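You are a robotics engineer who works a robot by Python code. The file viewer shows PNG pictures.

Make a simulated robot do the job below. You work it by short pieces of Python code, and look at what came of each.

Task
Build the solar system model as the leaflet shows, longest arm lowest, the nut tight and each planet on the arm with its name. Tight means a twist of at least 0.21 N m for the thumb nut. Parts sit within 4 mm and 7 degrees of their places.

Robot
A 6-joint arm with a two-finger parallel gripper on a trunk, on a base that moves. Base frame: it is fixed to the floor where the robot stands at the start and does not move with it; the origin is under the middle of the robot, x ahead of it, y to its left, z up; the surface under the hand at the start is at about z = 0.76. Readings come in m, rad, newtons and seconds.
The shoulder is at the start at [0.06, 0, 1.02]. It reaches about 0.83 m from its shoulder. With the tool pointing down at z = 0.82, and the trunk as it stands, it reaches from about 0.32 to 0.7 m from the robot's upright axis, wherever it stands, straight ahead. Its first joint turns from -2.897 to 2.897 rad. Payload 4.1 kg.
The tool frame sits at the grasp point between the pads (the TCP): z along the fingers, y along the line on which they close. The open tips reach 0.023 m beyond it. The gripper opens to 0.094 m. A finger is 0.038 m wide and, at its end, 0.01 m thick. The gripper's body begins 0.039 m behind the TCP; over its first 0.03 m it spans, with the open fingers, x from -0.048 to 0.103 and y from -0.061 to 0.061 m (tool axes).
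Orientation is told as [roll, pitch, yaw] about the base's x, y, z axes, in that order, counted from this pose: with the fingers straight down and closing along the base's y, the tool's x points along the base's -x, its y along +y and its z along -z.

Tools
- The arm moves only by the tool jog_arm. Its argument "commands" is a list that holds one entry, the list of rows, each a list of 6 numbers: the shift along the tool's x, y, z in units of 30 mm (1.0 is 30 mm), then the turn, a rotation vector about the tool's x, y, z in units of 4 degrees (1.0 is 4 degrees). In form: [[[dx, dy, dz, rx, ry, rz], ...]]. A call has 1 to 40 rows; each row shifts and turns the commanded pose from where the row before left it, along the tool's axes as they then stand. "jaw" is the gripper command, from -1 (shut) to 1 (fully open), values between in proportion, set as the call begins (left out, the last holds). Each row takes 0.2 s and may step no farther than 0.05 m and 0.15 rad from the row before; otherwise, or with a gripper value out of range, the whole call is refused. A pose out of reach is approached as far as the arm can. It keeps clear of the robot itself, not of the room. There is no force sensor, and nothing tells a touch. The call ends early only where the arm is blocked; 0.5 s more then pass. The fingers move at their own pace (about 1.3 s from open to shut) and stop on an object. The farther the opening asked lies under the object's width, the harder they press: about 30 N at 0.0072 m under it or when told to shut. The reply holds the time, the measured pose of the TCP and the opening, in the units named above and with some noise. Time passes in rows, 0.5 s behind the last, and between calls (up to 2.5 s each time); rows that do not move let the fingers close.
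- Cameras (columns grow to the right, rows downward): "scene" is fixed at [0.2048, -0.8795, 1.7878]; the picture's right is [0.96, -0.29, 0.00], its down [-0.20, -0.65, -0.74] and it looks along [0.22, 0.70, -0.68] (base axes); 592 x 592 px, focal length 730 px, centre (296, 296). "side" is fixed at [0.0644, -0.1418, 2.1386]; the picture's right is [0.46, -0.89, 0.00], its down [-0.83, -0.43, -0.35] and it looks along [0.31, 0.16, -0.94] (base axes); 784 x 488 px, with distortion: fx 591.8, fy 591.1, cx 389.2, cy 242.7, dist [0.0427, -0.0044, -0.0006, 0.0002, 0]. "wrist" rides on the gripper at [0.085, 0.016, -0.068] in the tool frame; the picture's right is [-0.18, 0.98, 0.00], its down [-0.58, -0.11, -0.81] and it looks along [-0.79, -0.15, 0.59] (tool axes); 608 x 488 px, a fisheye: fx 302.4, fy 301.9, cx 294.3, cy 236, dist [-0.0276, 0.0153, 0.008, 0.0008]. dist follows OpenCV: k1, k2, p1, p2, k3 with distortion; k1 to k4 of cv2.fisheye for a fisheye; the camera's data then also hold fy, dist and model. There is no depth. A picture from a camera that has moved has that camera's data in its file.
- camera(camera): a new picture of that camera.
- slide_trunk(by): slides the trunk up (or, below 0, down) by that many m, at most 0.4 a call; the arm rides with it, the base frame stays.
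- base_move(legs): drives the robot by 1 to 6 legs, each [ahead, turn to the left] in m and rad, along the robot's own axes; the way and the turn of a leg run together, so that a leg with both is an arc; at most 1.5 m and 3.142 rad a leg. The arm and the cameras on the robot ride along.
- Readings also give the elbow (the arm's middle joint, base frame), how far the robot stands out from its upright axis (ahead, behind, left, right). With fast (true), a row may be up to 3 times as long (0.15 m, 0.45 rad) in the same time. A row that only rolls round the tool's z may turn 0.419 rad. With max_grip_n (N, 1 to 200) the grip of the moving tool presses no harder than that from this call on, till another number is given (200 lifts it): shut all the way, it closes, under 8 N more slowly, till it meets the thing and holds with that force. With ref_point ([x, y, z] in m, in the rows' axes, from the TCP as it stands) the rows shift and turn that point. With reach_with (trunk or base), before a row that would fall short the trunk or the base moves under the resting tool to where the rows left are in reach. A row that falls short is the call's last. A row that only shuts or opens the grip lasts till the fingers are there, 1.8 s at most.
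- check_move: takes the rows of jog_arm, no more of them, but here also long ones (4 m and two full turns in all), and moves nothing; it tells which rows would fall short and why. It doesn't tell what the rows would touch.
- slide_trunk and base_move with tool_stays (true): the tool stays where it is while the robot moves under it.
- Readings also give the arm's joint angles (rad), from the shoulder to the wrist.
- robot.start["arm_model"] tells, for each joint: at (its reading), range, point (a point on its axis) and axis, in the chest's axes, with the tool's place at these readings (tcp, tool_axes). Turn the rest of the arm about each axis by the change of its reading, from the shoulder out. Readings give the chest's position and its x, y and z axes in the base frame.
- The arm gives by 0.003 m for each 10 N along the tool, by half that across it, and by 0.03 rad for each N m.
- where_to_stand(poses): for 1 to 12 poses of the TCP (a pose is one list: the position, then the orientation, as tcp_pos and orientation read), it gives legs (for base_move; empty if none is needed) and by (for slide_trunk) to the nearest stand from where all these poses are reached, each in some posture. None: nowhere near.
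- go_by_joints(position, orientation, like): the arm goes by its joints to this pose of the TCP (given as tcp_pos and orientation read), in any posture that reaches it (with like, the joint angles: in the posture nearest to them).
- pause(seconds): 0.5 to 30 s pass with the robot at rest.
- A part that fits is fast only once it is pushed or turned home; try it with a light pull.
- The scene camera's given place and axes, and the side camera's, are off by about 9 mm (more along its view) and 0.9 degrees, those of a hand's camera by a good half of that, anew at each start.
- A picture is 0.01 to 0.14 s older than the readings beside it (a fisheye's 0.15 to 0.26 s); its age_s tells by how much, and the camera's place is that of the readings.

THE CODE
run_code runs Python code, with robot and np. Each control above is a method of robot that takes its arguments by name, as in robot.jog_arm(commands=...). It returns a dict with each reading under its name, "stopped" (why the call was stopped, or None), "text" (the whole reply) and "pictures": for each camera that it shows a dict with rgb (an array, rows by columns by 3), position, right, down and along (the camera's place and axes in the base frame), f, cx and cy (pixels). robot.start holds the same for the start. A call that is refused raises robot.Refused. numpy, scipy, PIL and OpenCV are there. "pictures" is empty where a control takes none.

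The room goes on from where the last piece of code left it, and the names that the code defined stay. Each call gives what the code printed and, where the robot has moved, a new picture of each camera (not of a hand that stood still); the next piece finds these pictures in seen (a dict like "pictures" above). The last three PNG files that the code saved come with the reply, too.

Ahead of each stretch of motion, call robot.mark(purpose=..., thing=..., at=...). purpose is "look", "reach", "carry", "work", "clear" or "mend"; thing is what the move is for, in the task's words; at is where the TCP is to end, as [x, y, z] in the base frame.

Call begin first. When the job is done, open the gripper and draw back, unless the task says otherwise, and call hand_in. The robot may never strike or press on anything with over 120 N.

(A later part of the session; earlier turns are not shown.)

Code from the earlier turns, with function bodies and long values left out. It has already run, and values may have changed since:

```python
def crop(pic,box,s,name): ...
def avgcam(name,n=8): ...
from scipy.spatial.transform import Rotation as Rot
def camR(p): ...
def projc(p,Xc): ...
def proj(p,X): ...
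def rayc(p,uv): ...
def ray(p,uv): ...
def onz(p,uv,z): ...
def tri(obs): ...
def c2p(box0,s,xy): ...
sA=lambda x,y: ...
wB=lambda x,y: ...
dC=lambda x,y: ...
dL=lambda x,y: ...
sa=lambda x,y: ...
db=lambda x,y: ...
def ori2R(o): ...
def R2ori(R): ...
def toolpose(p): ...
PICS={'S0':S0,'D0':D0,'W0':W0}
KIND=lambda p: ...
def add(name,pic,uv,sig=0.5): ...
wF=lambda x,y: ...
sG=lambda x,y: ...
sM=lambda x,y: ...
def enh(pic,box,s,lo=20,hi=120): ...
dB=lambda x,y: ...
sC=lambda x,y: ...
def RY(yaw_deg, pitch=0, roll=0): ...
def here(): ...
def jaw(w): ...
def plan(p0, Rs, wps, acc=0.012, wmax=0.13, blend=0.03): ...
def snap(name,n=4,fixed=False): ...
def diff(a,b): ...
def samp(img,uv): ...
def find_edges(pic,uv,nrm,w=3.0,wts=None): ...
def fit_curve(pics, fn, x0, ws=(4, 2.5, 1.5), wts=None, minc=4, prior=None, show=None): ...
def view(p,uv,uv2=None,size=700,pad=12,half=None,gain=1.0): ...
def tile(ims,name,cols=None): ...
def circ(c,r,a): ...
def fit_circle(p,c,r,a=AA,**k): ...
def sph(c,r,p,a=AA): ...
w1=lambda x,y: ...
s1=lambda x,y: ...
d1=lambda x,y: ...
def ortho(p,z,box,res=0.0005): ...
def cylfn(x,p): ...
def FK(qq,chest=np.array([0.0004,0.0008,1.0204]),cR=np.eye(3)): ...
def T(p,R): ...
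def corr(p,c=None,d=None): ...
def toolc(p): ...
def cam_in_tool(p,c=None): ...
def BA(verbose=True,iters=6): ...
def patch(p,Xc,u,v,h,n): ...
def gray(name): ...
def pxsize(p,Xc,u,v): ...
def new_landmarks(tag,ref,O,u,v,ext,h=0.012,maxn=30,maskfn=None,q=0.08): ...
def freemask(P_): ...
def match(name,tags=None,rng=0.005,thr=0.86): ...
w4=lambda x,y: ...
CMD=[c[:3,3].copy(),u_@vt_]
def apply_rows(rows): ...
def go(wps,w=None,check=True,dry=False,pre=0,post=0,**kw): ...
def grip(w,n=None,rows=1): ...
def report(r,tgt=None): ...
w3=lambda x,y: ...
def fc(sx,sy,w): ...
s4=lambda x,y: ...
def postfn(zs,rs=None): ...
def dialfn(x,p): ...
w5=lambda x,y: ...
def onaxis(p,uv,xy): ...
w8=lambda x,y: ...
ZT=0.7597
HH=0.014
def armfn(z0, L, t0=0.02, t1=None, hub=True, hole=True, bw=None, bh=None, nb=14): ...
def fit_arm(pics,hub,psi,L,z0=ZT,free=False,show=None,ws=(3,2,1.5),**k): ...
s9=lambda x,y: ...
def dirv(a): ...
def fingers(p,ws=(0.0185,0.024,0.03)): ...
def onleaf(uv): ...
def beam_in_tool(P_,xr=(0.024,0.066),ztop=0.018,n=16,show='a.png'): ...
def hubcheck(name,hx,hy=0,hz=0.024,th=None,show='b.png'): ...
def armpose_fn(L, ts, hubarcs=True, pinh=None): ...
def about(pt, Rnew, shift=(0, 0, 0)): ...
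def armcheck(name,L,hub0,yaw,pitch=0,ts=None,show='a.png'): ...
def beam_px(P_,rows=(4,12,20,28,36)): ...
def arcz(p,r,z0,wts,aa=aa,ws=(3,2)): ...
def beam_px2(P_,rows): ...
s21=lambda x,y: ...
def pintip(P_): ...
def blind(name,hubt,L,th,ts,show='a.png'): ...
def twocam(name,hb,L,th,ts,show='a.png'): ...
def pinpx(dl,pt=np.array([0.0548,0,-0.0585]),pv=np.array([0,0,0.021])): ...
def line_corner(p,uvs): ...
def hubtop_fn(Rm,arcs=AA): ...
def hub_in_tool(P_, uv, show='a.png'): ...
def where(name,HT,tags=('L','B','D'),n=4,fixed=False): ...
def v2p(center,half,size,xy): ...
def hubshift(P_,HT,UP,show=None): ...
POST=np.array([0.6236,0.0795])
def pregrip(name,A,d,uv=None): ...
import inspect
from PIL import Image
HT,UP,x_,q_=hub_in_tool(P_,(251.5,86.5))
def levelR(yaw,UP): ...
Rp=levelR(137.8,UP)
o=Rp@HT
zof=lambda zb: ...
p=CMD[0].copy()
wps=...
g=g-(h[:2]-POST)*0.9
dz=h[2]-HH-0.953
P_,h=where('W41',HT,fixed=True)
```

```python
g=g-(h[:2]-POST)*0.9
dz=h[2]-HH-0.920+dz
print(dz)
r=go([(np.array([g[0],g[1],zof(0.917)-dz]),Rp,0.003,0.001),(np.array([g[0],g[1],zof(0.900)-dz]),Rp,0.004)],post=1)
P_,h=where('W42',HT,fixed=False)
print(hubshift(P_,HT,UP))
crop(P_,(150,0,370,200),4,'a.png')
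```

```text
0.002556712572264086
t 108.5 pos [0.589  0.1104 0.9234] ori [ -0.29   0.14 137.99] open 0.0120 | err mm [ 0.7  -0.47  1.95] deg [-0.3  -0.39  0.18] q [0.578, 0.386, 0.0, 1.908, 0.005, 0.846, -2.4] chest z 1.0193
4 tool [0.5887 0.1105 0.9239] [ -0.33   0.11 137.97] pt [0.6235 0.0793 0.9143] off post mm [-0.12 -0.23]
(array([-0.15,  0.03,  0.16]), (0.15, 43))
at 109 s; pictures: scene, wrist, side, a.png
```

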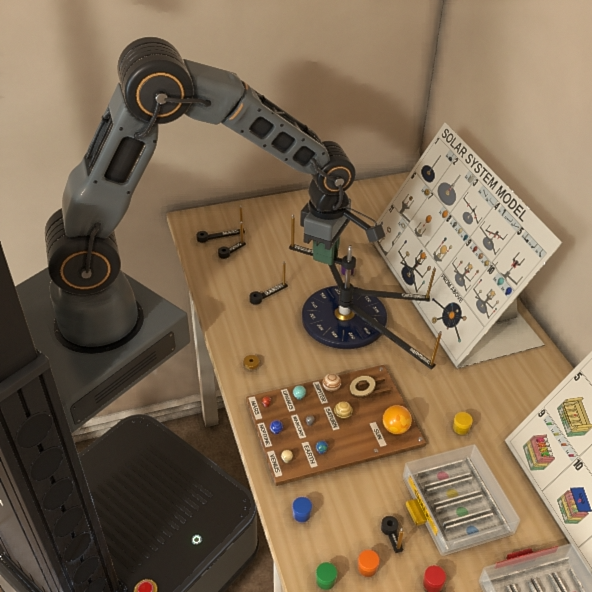

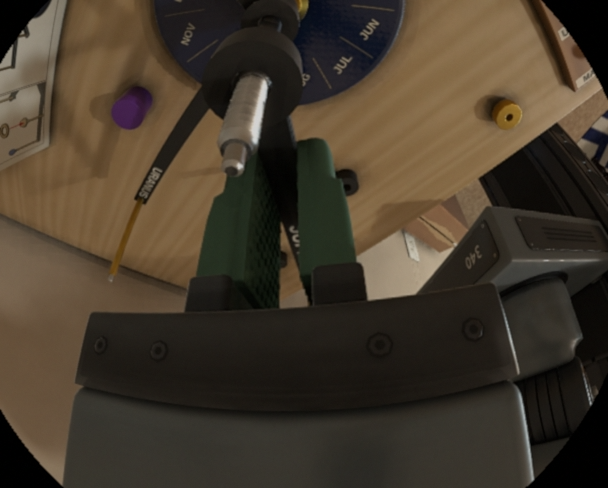

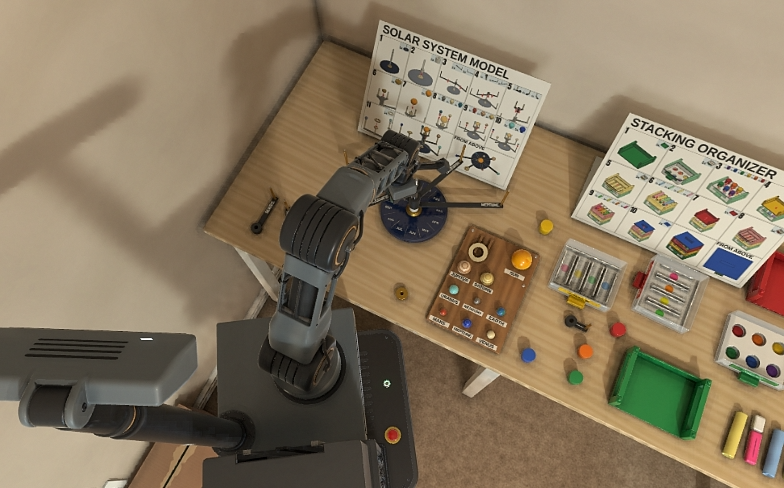

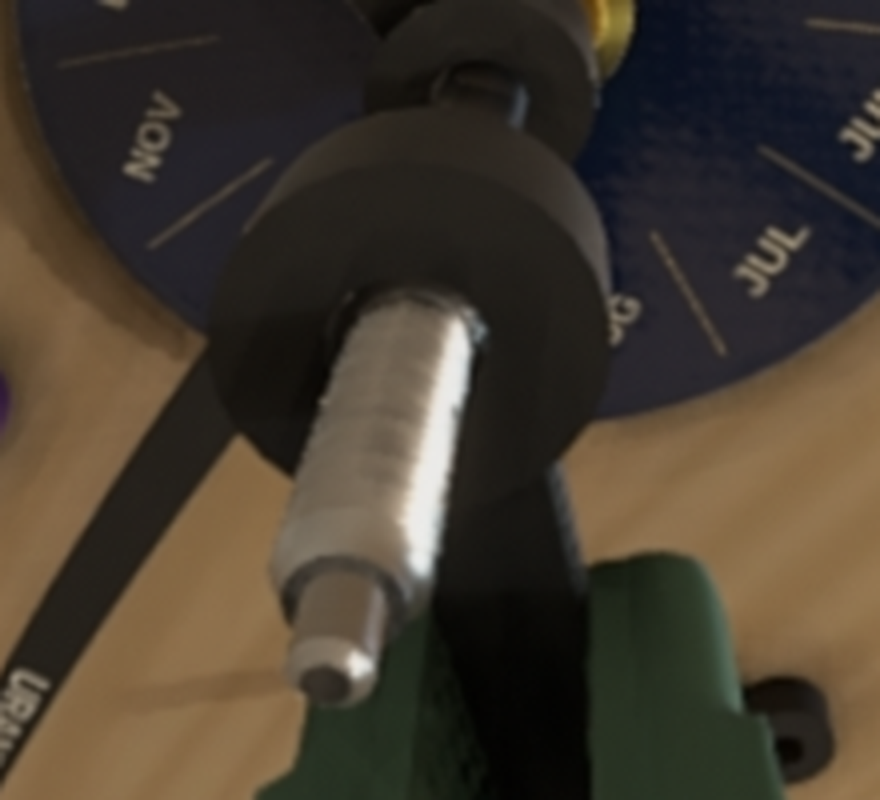

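```python
r=go([(np.array([g[0],g[1],zof(0.852)-dz]),Rp,0.012,0.001),(np.array([g[0],g[1],zof(0.8435)-dz]),Rp,0.004)],post=2)
P_,h=where('W43',HT,fixed=True)
print(hubshift(P_,HT,UP))
crop(PICS['S43'],(270,200,420,350),5,'a.png')
```

```text
t 110.6 pos [0.5886 0.1098 0.8687] ori [ -0.21   0.25 137.94] open 0.0120 | err mm [ 0.29 -1.08  3.77] deg [-0.43 -0.42  0.14] q [0.578, 0.499, 0.0, 1.936, 0.003, 0.703, -2.4] chest z 1.0194
2 tool [0.5888 0.1101 0.8681] [ -0.24   0.23 137.94] pt [0.6236 0.0788 0.8586] off post mm [-0.02 -0.65]
(array([-0.15,  0.01,  0.1 ]), (0.2, 44))
at 111 s; pictures: scene, wrist, side, a.png
```

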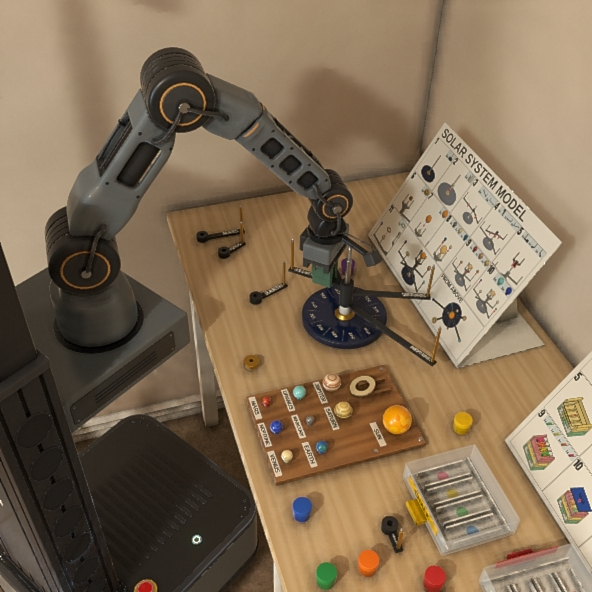

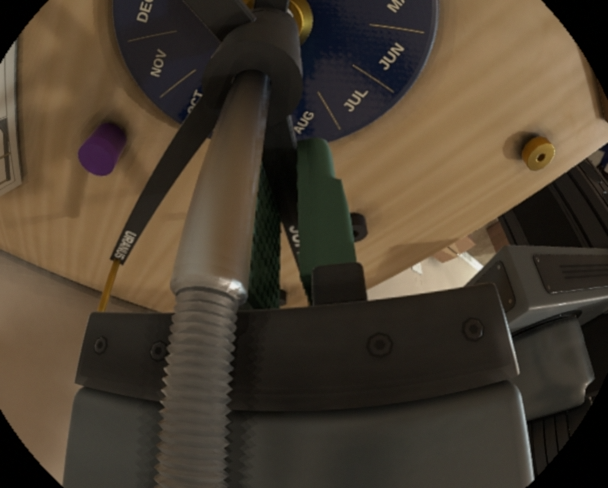

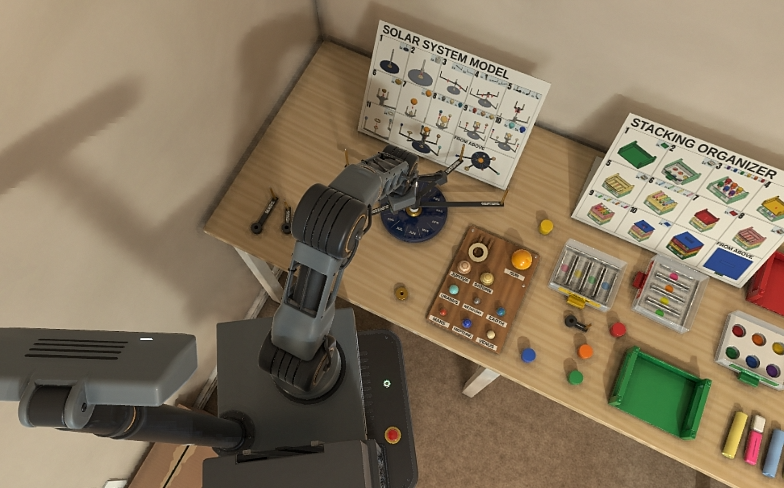

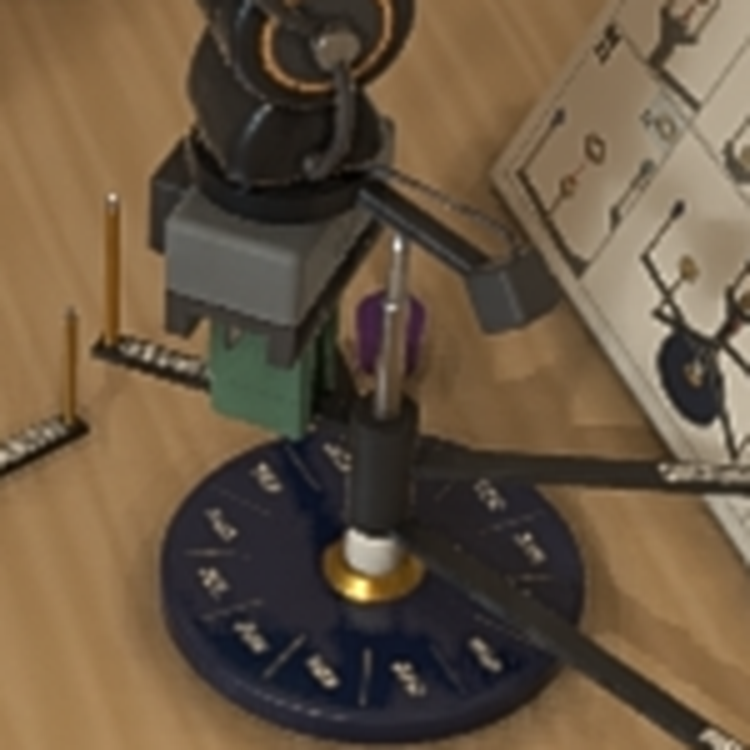

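```python
AM={'hub':np.array([0.4036,0.4077]),'psi':0.4}
t=AM['hub']+0.035*dirv(0.4)
p=CMD[0].copy()
robot.mark(purpose='clear',thing="Jupiter's arm",at=[float(p[0]),float(p[1]),0.975])
r=go([(np.array([p[0],p[1],0.972]),RY(137.8),0.035)],w=0.030,pre=3)
robot.mark(purpose='reach',thing="Mars' arm",at=[float(t[0]),float(t[1]),0.783])
r=go([(np.array([0.50,0.27,0.975]),RY(70),0.048,0.08),(np.array([t[0],t[1],0.87]),RY(0.4),0.048,0.04),(np.array([t[0],t[1],0.815]),None,0.03)],post=2)
snap('W44',4,fixed=True)
dxy,hz=pregrip('W44',AM,0.035)
Image.fromarray(PICS['W44']['rgb']).resize((1216,976),Image.LANCZOS).save('a.png')
```

```text
t 113.3 pos [0.5875 0.1103 0.9732] ori [ -0.23   0.25 137.97] open 0.0301 | err mm [-0.83 -0.58  1.2 ] deg [ 0.01 -0.34  0.17] q [0.576, 0.298, 0.0, 1.861, 0.002, 0.977, -2.396] chest z 1.0193
t 118.4 pos [0.4384 0.4085 0.8155] ori [-0.22  0.16  0.55] open 0.0301 | err mm [-0.23  0.52  0.53] deg [-0.22  0.16  0.16] q [-0.237, 0.59, 0.0, 1.997, -0.002, 0.557, 0.819] chest z 1.0193
0 tool [0.4384 0.4085 0.8155] [-0.22  0.16  0.55] hub [0.4034 0.4075 0.7741] (0.15, 67) move mm [ 0.06 -0.74] tips over table 32.45
at 118 s; pictures: scene, wrist, side, b.png, a.png
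```

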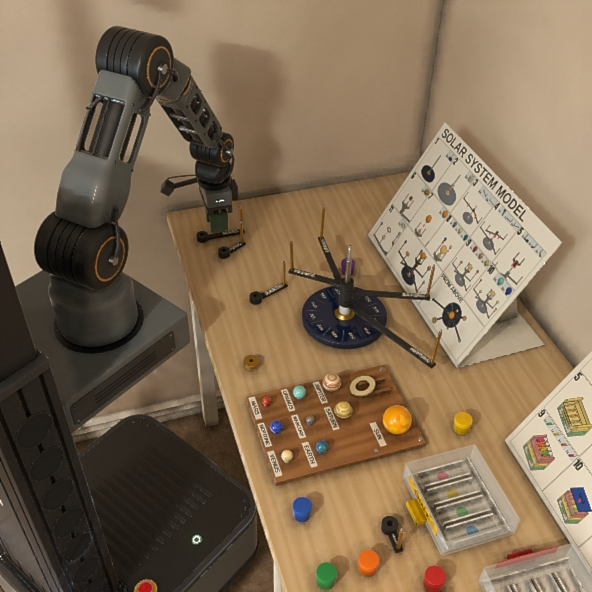

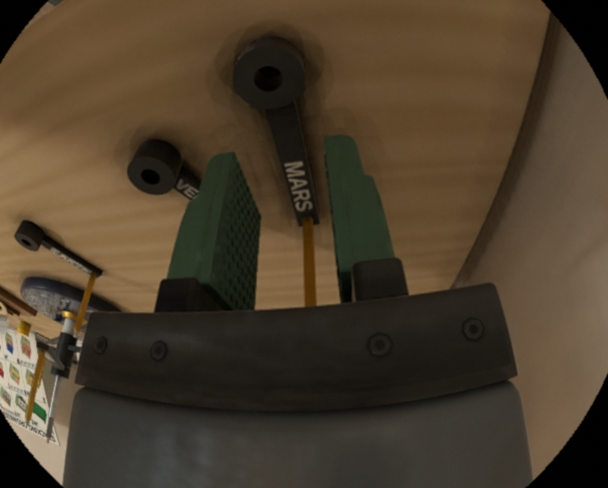

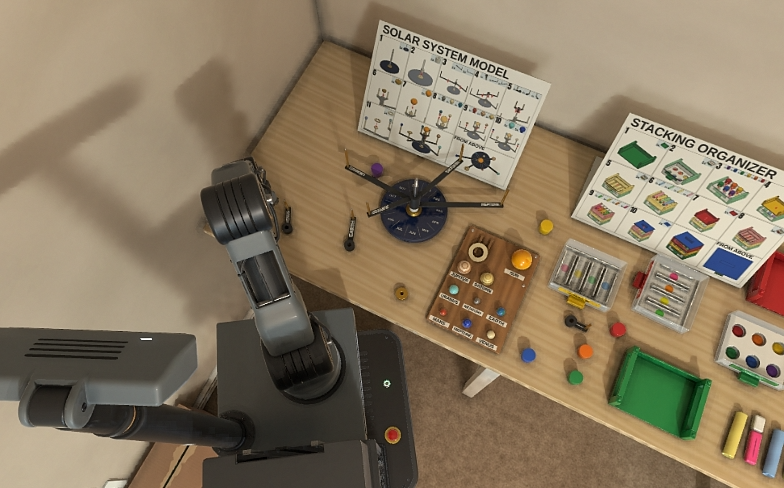

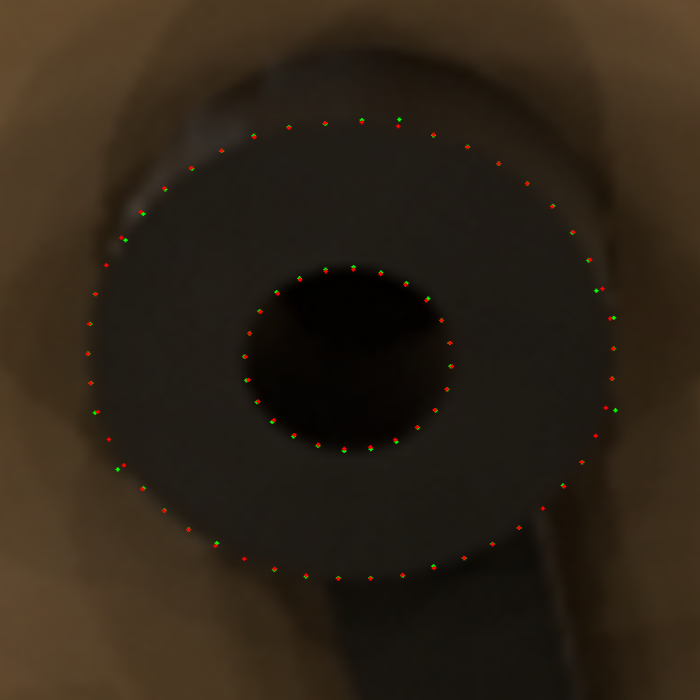

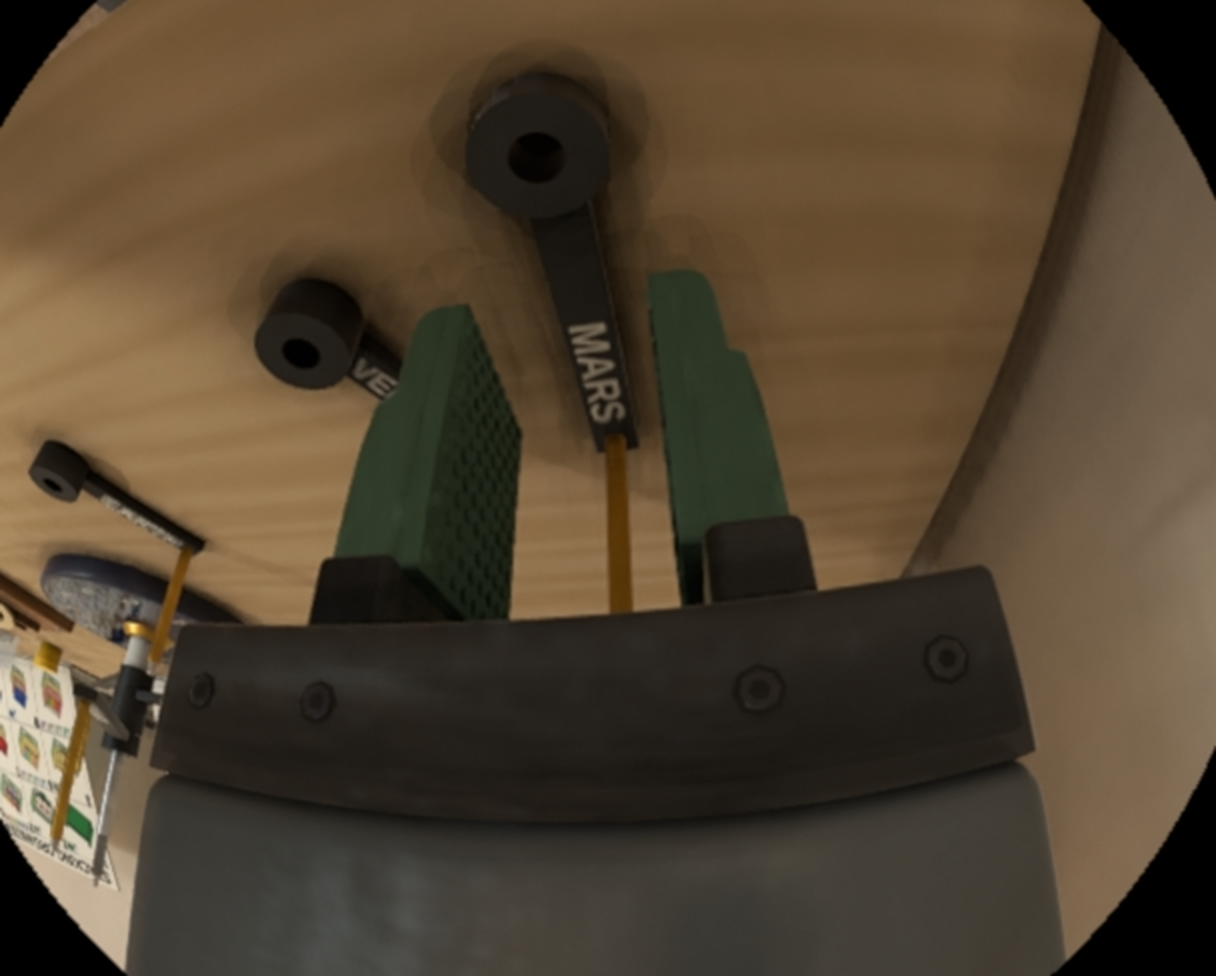

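```python
p=CMD[0].copy(); p[:2]+=dxy
r=go([(np.array([p[0],p[1],0.7832]),None,0.012)],post=0)
r=grip(0.0,rows=2)
P_=snap('W45',4,fixed=True)
uv=proj(corr(P_),np.array([[0.4034,0.4075,ZT+HH]]))[0]
HT,UP,x_,q_=hub_in_tool(P_,uv); print(HT,UP,x_,q_)
crop(PICS['S45'],(170,150,290,270),6,'b.png')
```

```text
t 119.5 pos [0.438  0.4075 0.7842] ori [-0.2   0.17  0.56] open 0.0301 | err mm [-0.7   0.29  1.01] deg [-0.2   0.17  0.16] q [-0.236, 0.672, 0.0, 1.988, -0.002, 0.487, 0.819] chest z 1.0194
t 120.7 pos [0.4379 0.4075 0.7842] ori [-0.21  0.18  0.57] open 0.0116 | err mm [-0.72  0.29  0.99] deg [-0.22  0.18  0.17] q [-0.236, 0.672, 0.0, 1.988, -0.002, 0.487, 0.819] chest z 1.0193
[ 0.0347 -0.0001  0.0099] [ 0.0032 -0.0037 -1.    ] [0.4033 0.407  0.7744] (0.27, 71)
at 121 s; pictures: scene, wrist, side, a.png, b.png
```

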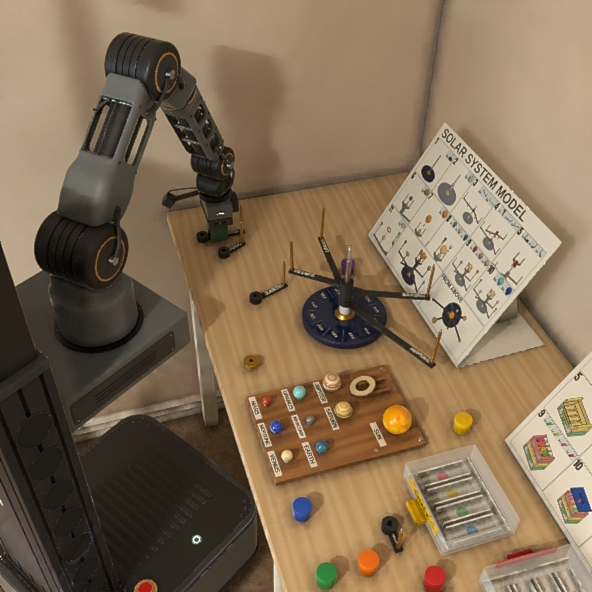

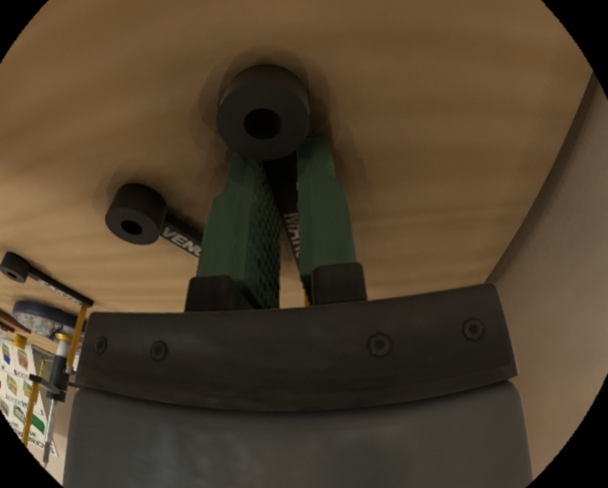

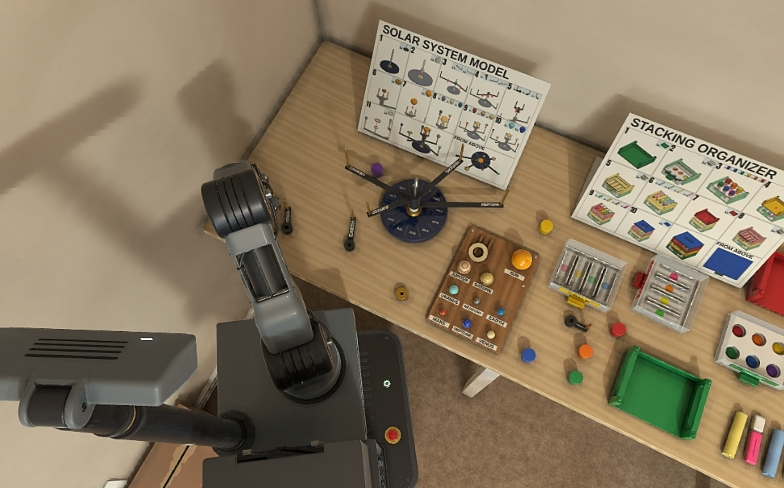

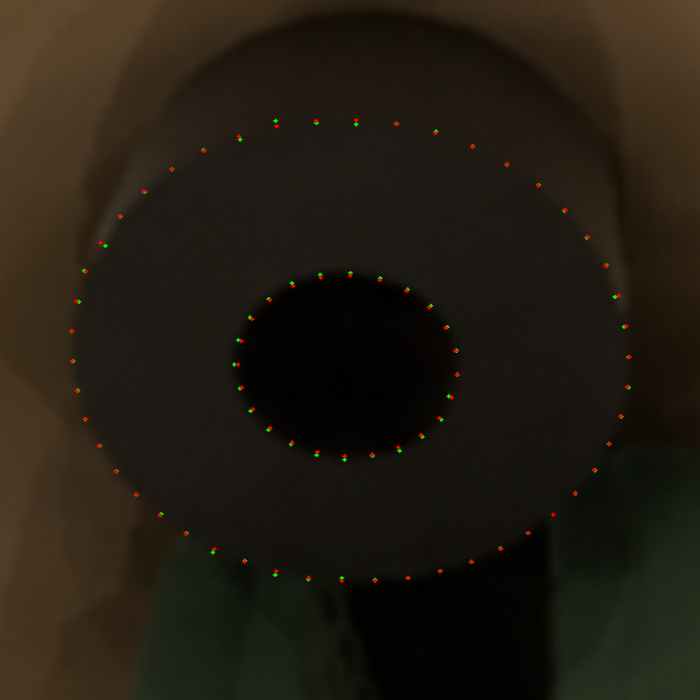

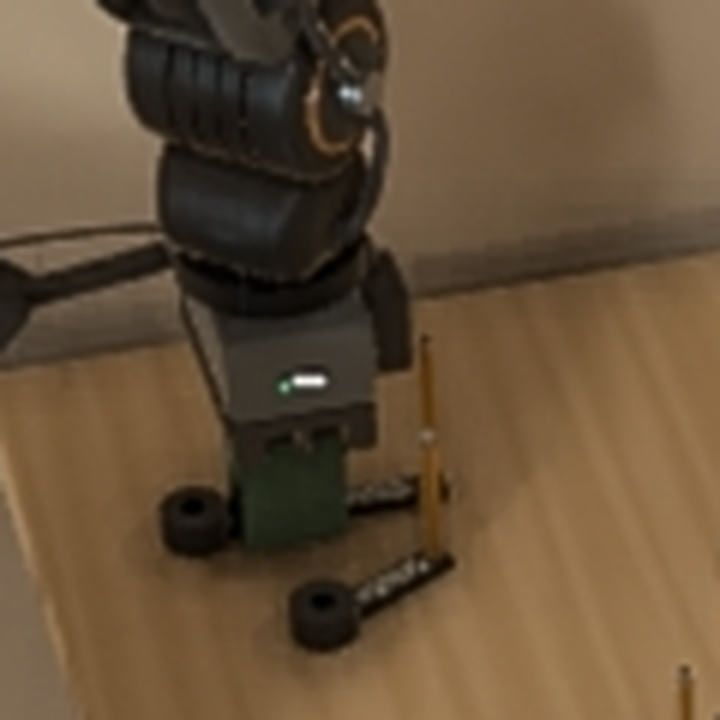

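```python
Rp=levelR(42.3,UP); o=Rp@HT; g=POST-o[:2]; zof=lambda zb: zb+HH-o[2]
robot.mark(purpose='carry',thing="Mars' arm",at=[float(g[0]),float(g[1]),float(zof(0.858))])
p=CMD[0].copy()
wps=[(np.array([p[0],p[1],0.87]),None,0.03,0.04),(np.array([0.50,0.31,0.99]),RY(12),0.048,0.06),(np.array([g[0],g[1],zof(0.968)]),Rp,0.04,0.012),(np.array([g[0],g[1],zof(0.953)-0.001]),Rp,0.01)]
r=go(wps,post=2)
P_,h=where('W46',HT,fixed=True)
s,q=hubshift(P_,HT,UP); print(s,q)
assert np.abs(s).max()<1 and np.linalg.norm(h[:2]-POST)<0.004
g=g-(h[:2]-POST)*0.7
dz=h[2]-HH-0.953+0.001
r=go([(np.array([g[0],g[1],zof(0.948)-dz]),Rp,0.004,0.002),(np.array([g[0],g[1],zof(0.920)-dz]),Rp,0.008)],post=2)
P_,h=where('W47',HT,fixed=True)
print(hubshift(P_,HT,UP))
crop(P_,(150,30,370,230),4,'a.png')
```

```text
t 124.8 pos [0.649  0.102  0.9772] ori [-0.48  0.01 42.4 ] open 0.0116 | err mm [-0.13 -0.97  1.41] deg [-0.08 -0.31  0.1 ] q [0.593, 0.471, 0.0, 1.59, -0.007, 1.073, -0.742] chest z 1.0193
11 tool [0.649  0.1022 0.9776] [-0.52 -0.03 42.44] pt [0.6236 0.0787 0.9677] off post mm [-0.01 -0.82]
[-0.3   0.03  0.26] (0.15, 47)
t 126.5 pos [0.6502 0.1033 0.9437] ori [-0.55 -0.   42.44] open 0.0116 | err mm [ 0.99 -0.24  1.5 ] deg [-0.12 -0.37  0.14] q [0.59, 0.517, 0.0, 1.63, -0.007, 0.988, -0.738] chest z 1.0193
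10 tool [0.6496 0.1038 0.9439] [-0.47  0.01 42.46] pt [0.6242 0.0802 0.9339] off post mm [0.56 0.73]
(array([-0.3 ,  0.05,  0.21]), (0.11, 46))
at 127 s; pictures: scene, wrist, side, a.png
```

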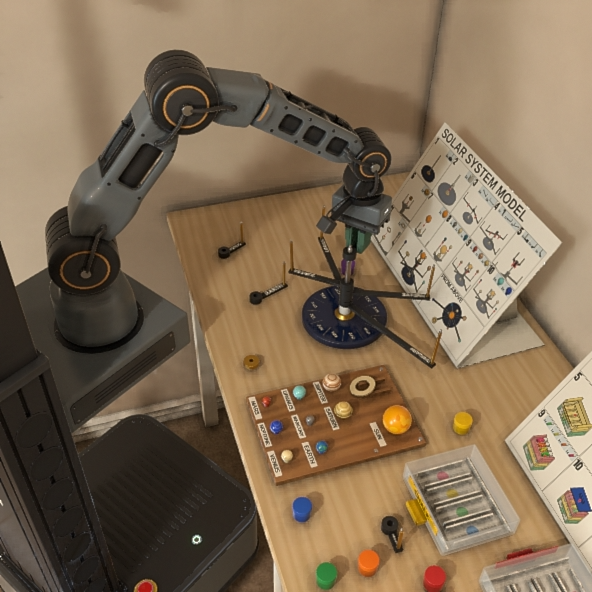

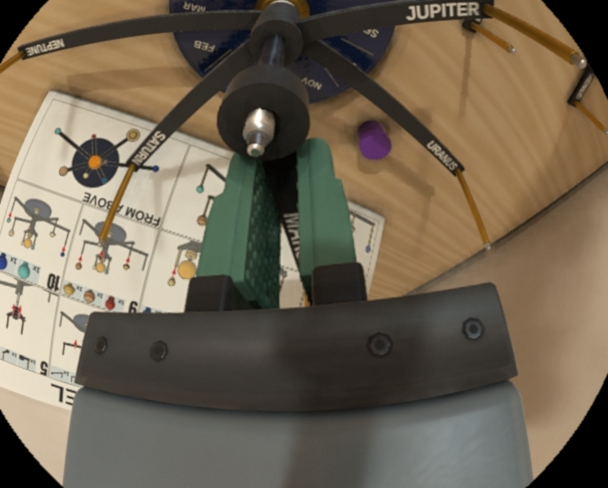

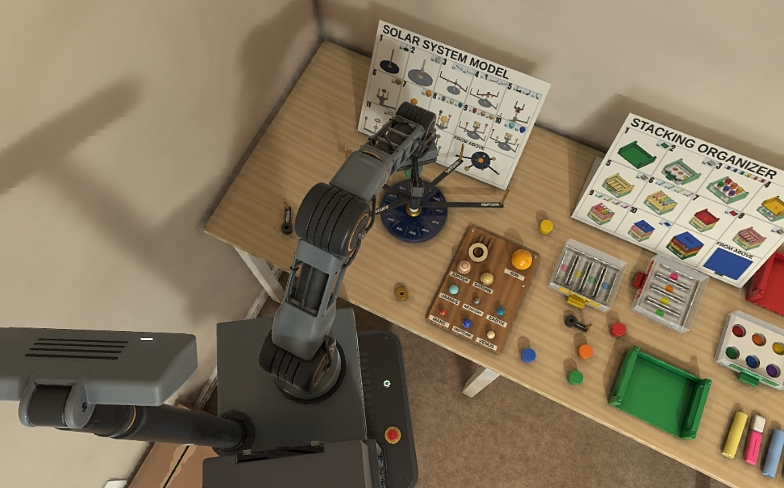

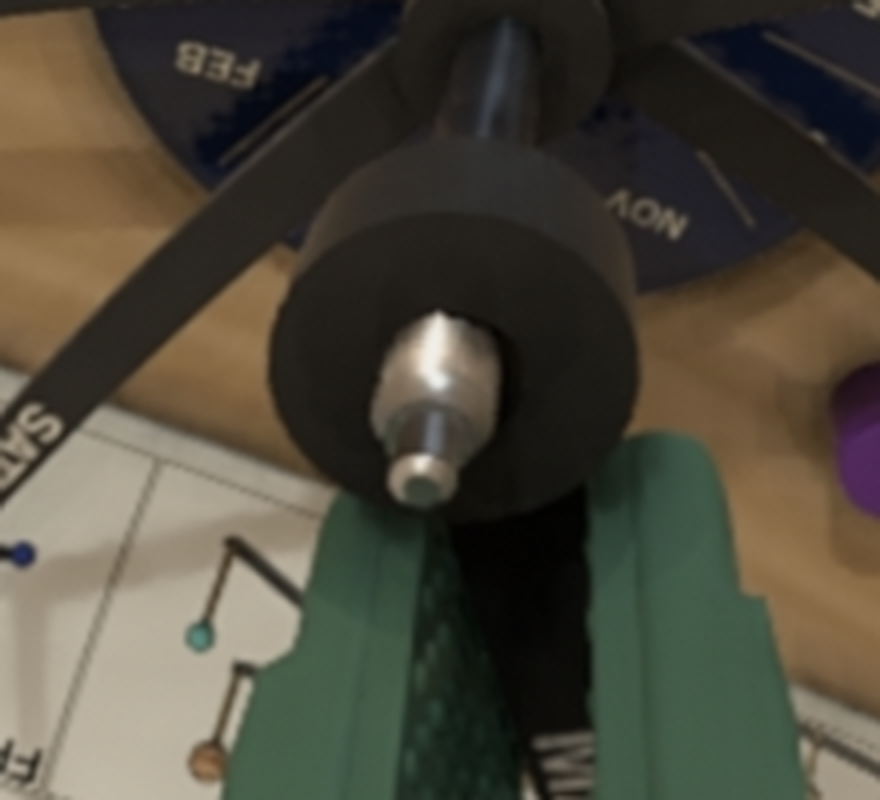

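```python
g=g-(h[:2]-POST)*0.95
dz=h[2]-HH-0.920+dz
r=go([(np.array([g[0],g[1],zof(0.917)-dz]),Rp,0.003,0.001),(np.array([g[0],g[1],zof(0.902)-dz]),Rp,0.004)],post=0)
P_,h=where('W48',HT,fixed=False)
s,q=hubshift(P_,HT,UP); print(s,q)
crop(P_,(150,30,370,230),4,'a.png')
assert np.abs(s).max()<0.8 and abs(h[2]-HH-0.902)<0.002
r=go([(np.array([g[0],g[1],zof(0.866)-dz]),Rp,0.012,0.001),(np.array([g[0],g[1],zof(0.8570)-dz]),Rp,0.004)],post=1)
P_,h=where('W49',HT,fixed=True)
print(hubshift(P_,HT,UP))
crop(PICS['S49'],(270,200,420,350),5,'b.png')
```

```text
t 128.0 pos [0.6488 0.1029 0.9263] ori [-0.59 -0.16 42.49] open 0.0116 | err mm [0.15 0.12 2.08] deg [-0.04 -0.51  0.19] q [0.593, 0.538, 0.0, 1.651, -0.007, 0.942, -0.742] chest z 1.0193
10 tool [0.6486 0.1032 0.9279] [-0.81 -0.27 42.48] pt [0.6232 0.0797 0.9178] off post mm [-0.39  0.15]
[-0.42  0.03  0.39] (0.13, 48)
t 129.8 pos [0.6492 0.103  0.8827] ori [-0.52 -0.   42.3 ] open 0.0116 | err mm [0.51 0.19 3.52] deg [-0.11 -0.35 -0.  ] q [0.593, 0.618, 0.0, 1.672, -0.007, 0.845, -0.738] chest z 1.0194
4 tool [0.6489 0.1031 0.8826] [-0.46  0.01 42.27] pt [0.6234 0.0797 0.8726] off post mm [-0.21  0.16]
(array([-0.34,  0.02,  0.26]), (0.12, 44))
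at 130 s; pictures: scene, wrist, side, a.png, b.png
```

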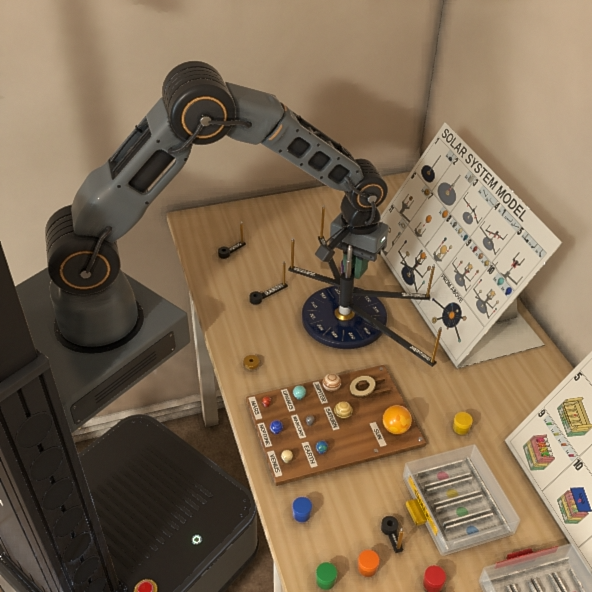

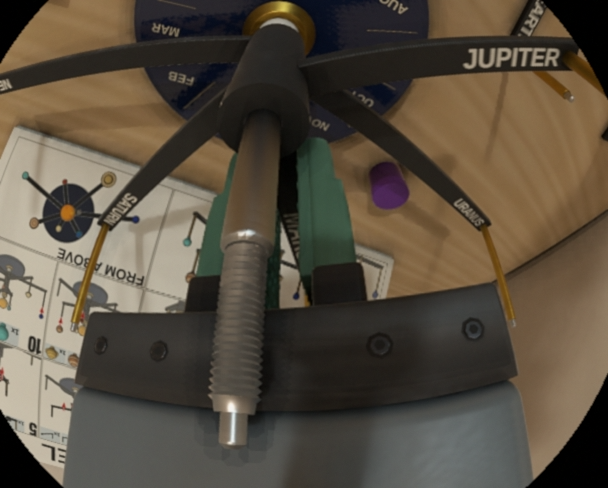

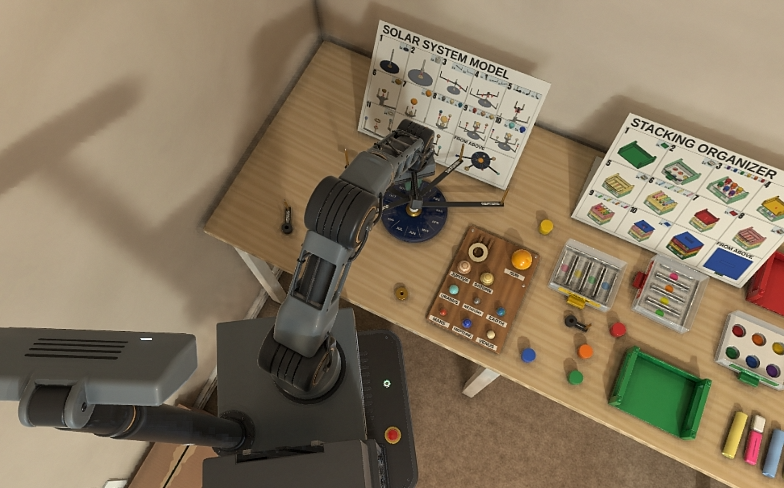

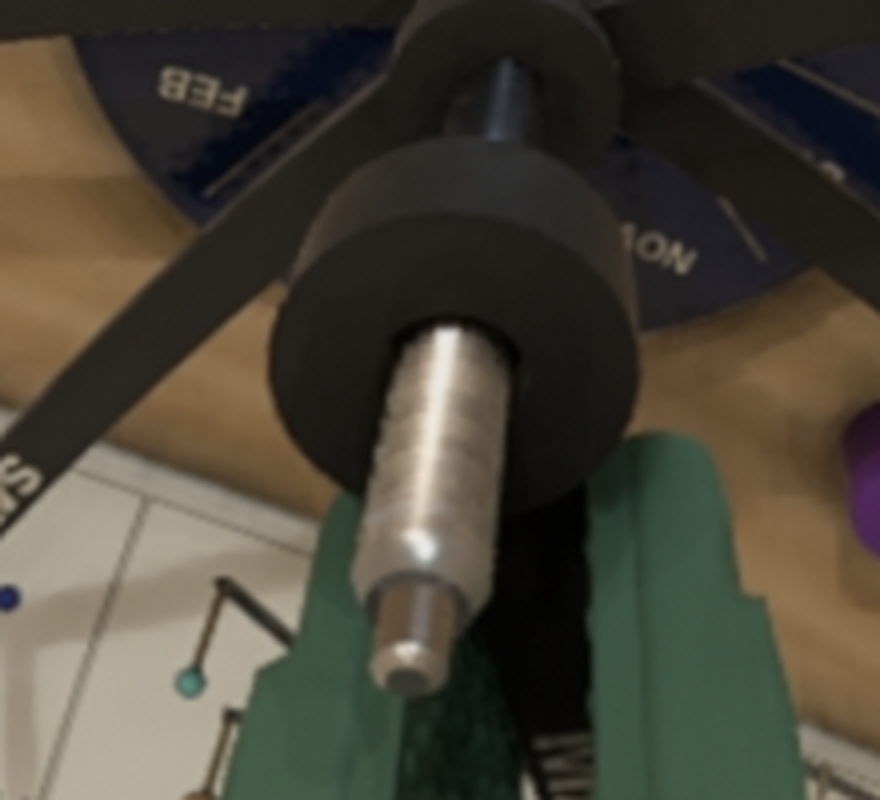

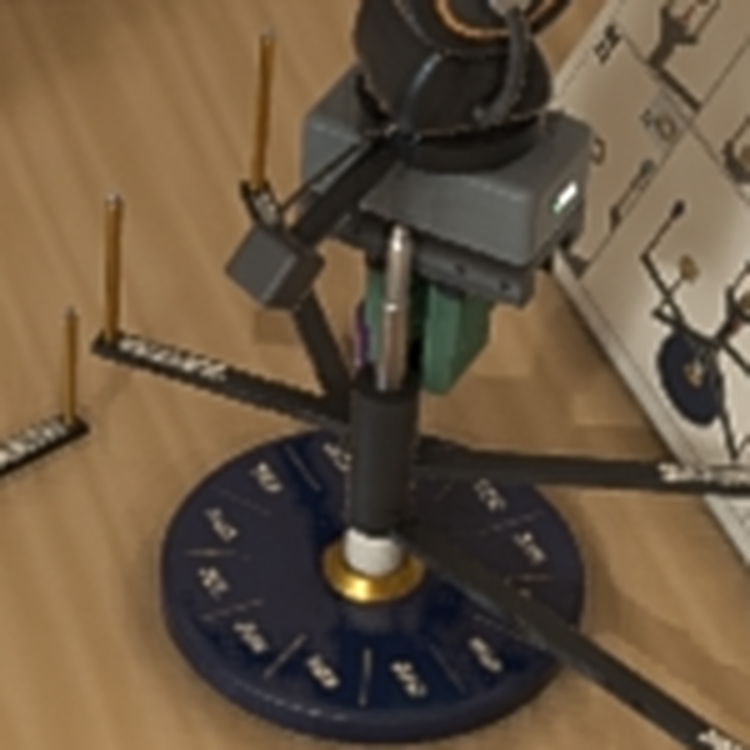

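```python
AE={'hub':np.array([0.4678,0.1799]),'psi':21.9}
t=AE['hub']+0.004*dirv(21.9)
p=CMD[0].copy()
robot.mark(purpose='clear',thing="Mars' arm",at=[float(p[0]),float(p[1]),0.975])
r=go([(np.array([p[0],p[1],0.975]),RY(42.3),0.035)],w=0.042,pre=2)
robot.mark(purpose='reach',thing="Earth's arm",at=[float(t[0]),float(t[1]),0.789])
r=go([(np.array([t[0],t[1],0.978]),RY(21.9),0.048,0.03),(np.array([t[0],t[1],0.825]),None,0.035)],post=2)
snap('W50',4,fixed=True)
dxy,hz=pregrip('W50',AE,0.004)
Image.fromarray(PICS['W50']['rgb']).resize((1216,976),Image.LANCZOS).save('a.png')
crop(PICS['S50'],(200,160,380,340),5,'c.png')
```

```text
t 132.4 pos [0.6482 0.1028 0.9757] ori [-0.15  0.24 42.44] open 0.0419 | err mm [-0.42  0.02  0.68] deg [-0.27  0.08  0.14] q [0.593, 0.473, 0.0, 1.595, -0.003, 1.073, -0.742] chest z 1.0193
t 135.3 pos [0.4708 0.1791 0.8272] ori [-0.44  0.02 22.2 ] open 0.0419 | err mm [-0.69 -2.28  2.19] deg [-0.41 -0.15  0.3 ] q [0.349, 0.38, 0.0, 2.346, -0.019, 0.414, -0.133] chest z 1.0193
3 tool [0.4711 0.1797 0.827 ] [-0.36  0.01 22.35] hub [0.4686 0.1794 0.7735] (0.12, 71) move mm [1.27 1.17] tips over table 44.5
at 135 s; pictures: scene, wrist, side, b.png, a.png, c.png
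```

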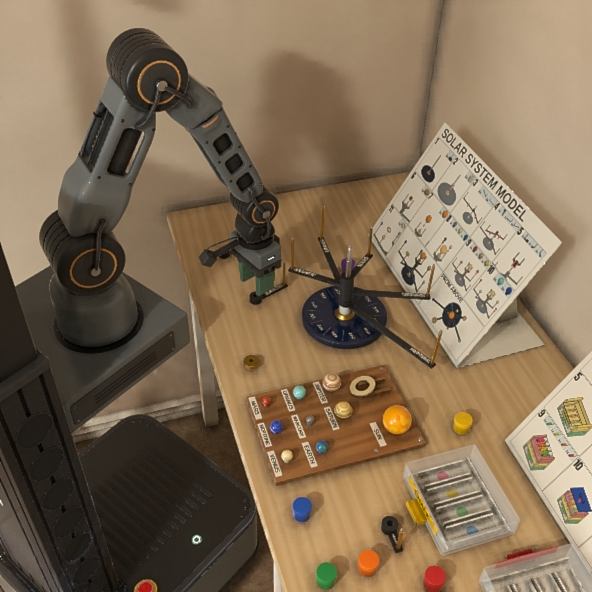

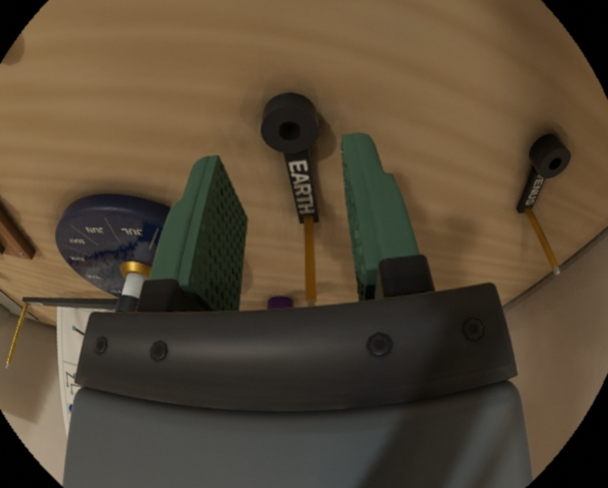

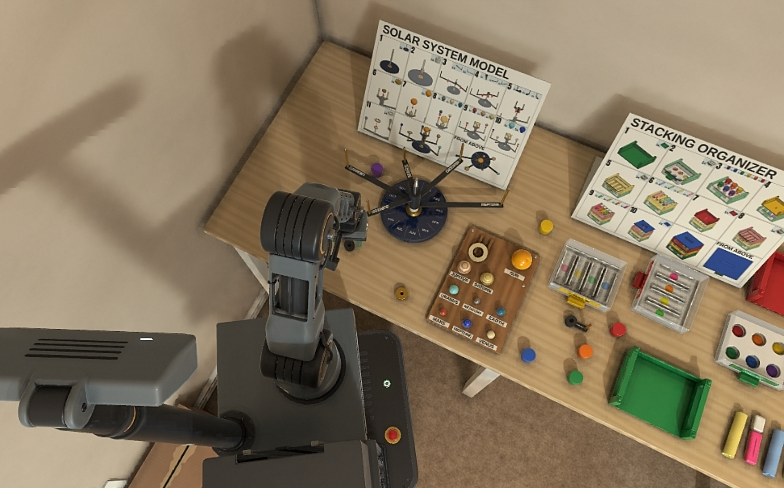

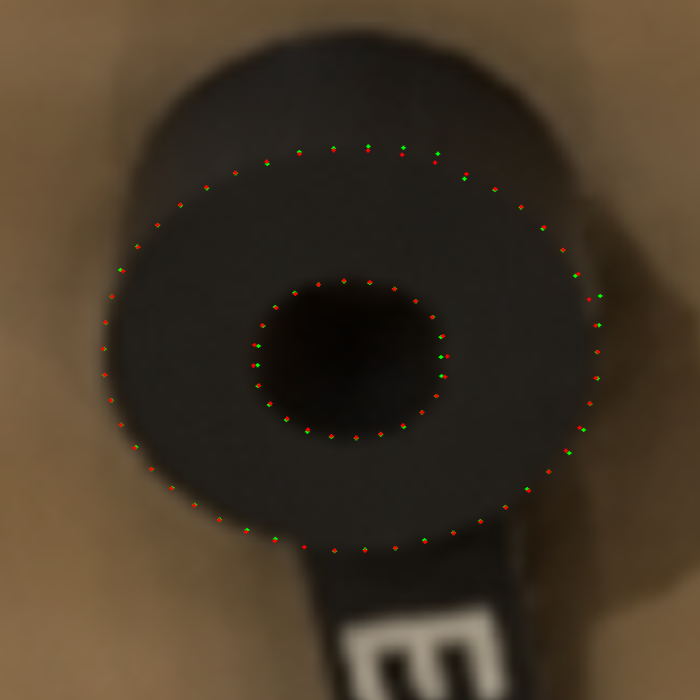

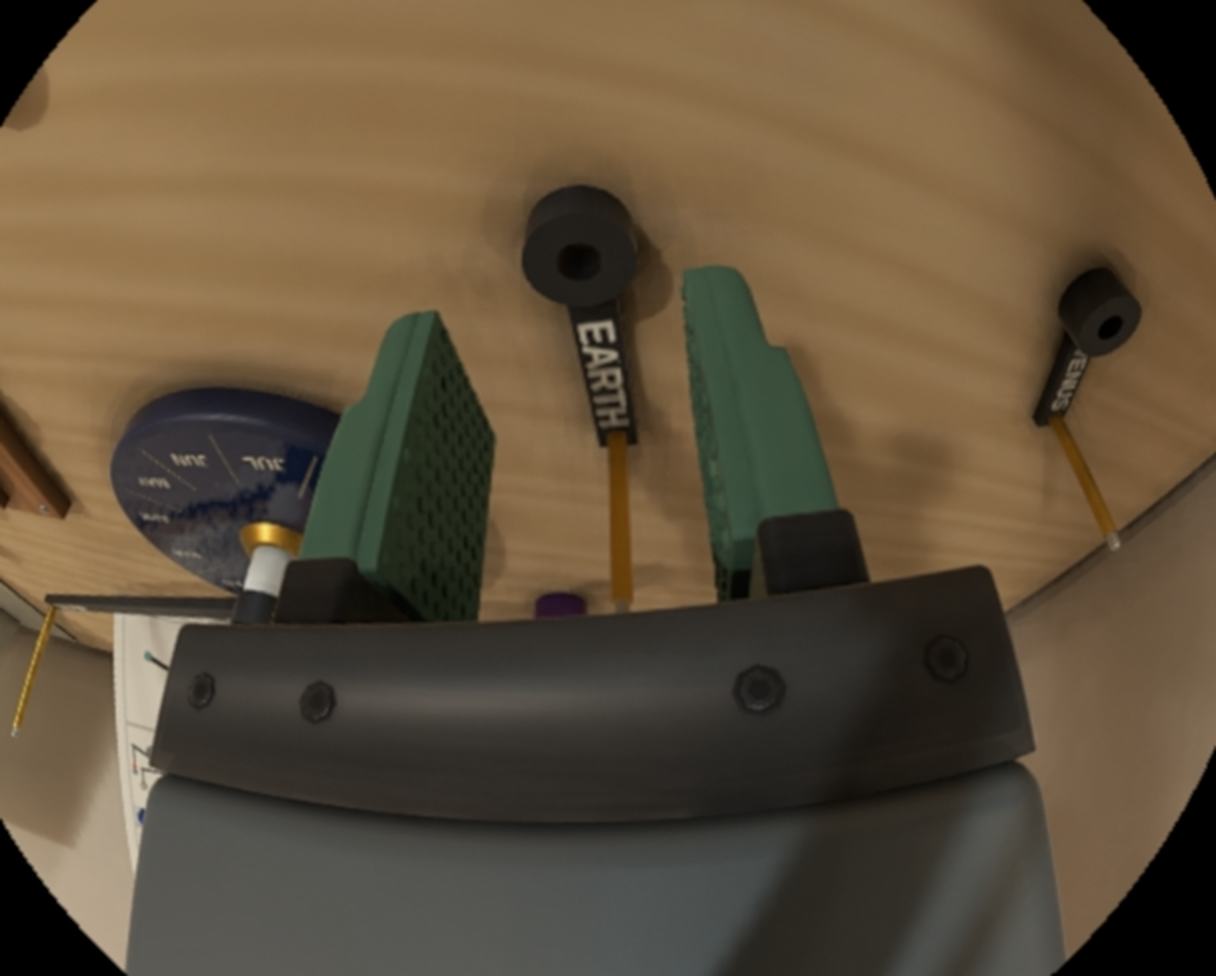

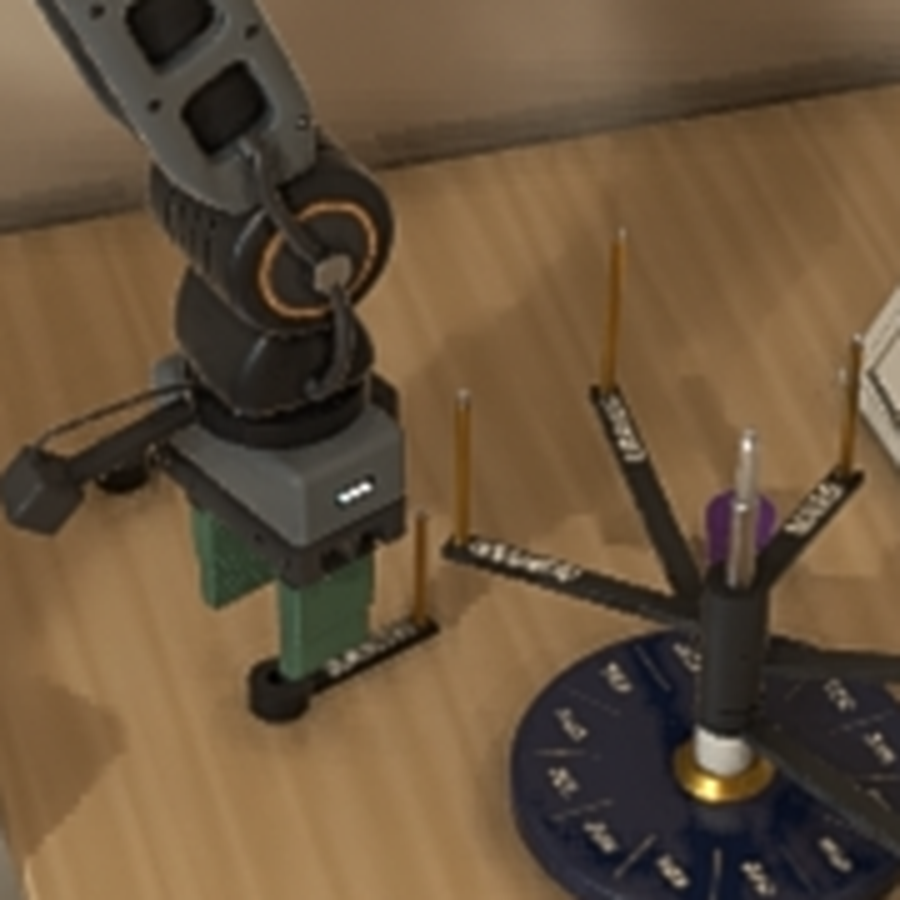

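```python
p=CMD[0].copy(); p[:2]+=dxy
r=go([(np.array([p[0],p[1],0.7875]),None,0.012)],post=0)
r=grip(0.0,rows=2)
P_=snap('W51',4,fixed=True)
match('W51',tags=('L','B','D')); BA(0,3)
uv=proj(corr(P_),np.array([[0.4686,0.1794,ZT+HH]]))[0]
HT,UP,x_,q_=hub_in_tool(P_,uv); print(HT,UP,x_,q_)
crop(PICS['S51'],(200,190,350,340),6,'b.png')
```

```text
t 136.7 pos [0.4723 0.1819 0.7897] ori [-0.39 -0.02 22.37] open 0.0419 | err mm [-0.49 -0.63  2.24] deg [-0.36 -0.16  0.47] q [0.347, 0.506, 0.0, 2.325, -0.026, 0.309, -0.124] chest z 1.0193
t 137.9 pos [0.4722 0.1816 0.79  ] ori [-0.44 -0.05 21.84] open 0.0249 | err mm [-0.58 -0.95  2.49] deg [-0.39 -0.21 -0.06] q [0.347, 0.506, 0.0, 2.325, -0.024, 0.309, -0.115] chest z 1.0193
[ 0.0042 -0.0001  0.0156] [-0.0005 -0.0067 -1.    ] [0.4682 0.1797 0.7741] (0.22, 66)
at 138 s; pictures: scene, wrist, side, a.png, b.png
```

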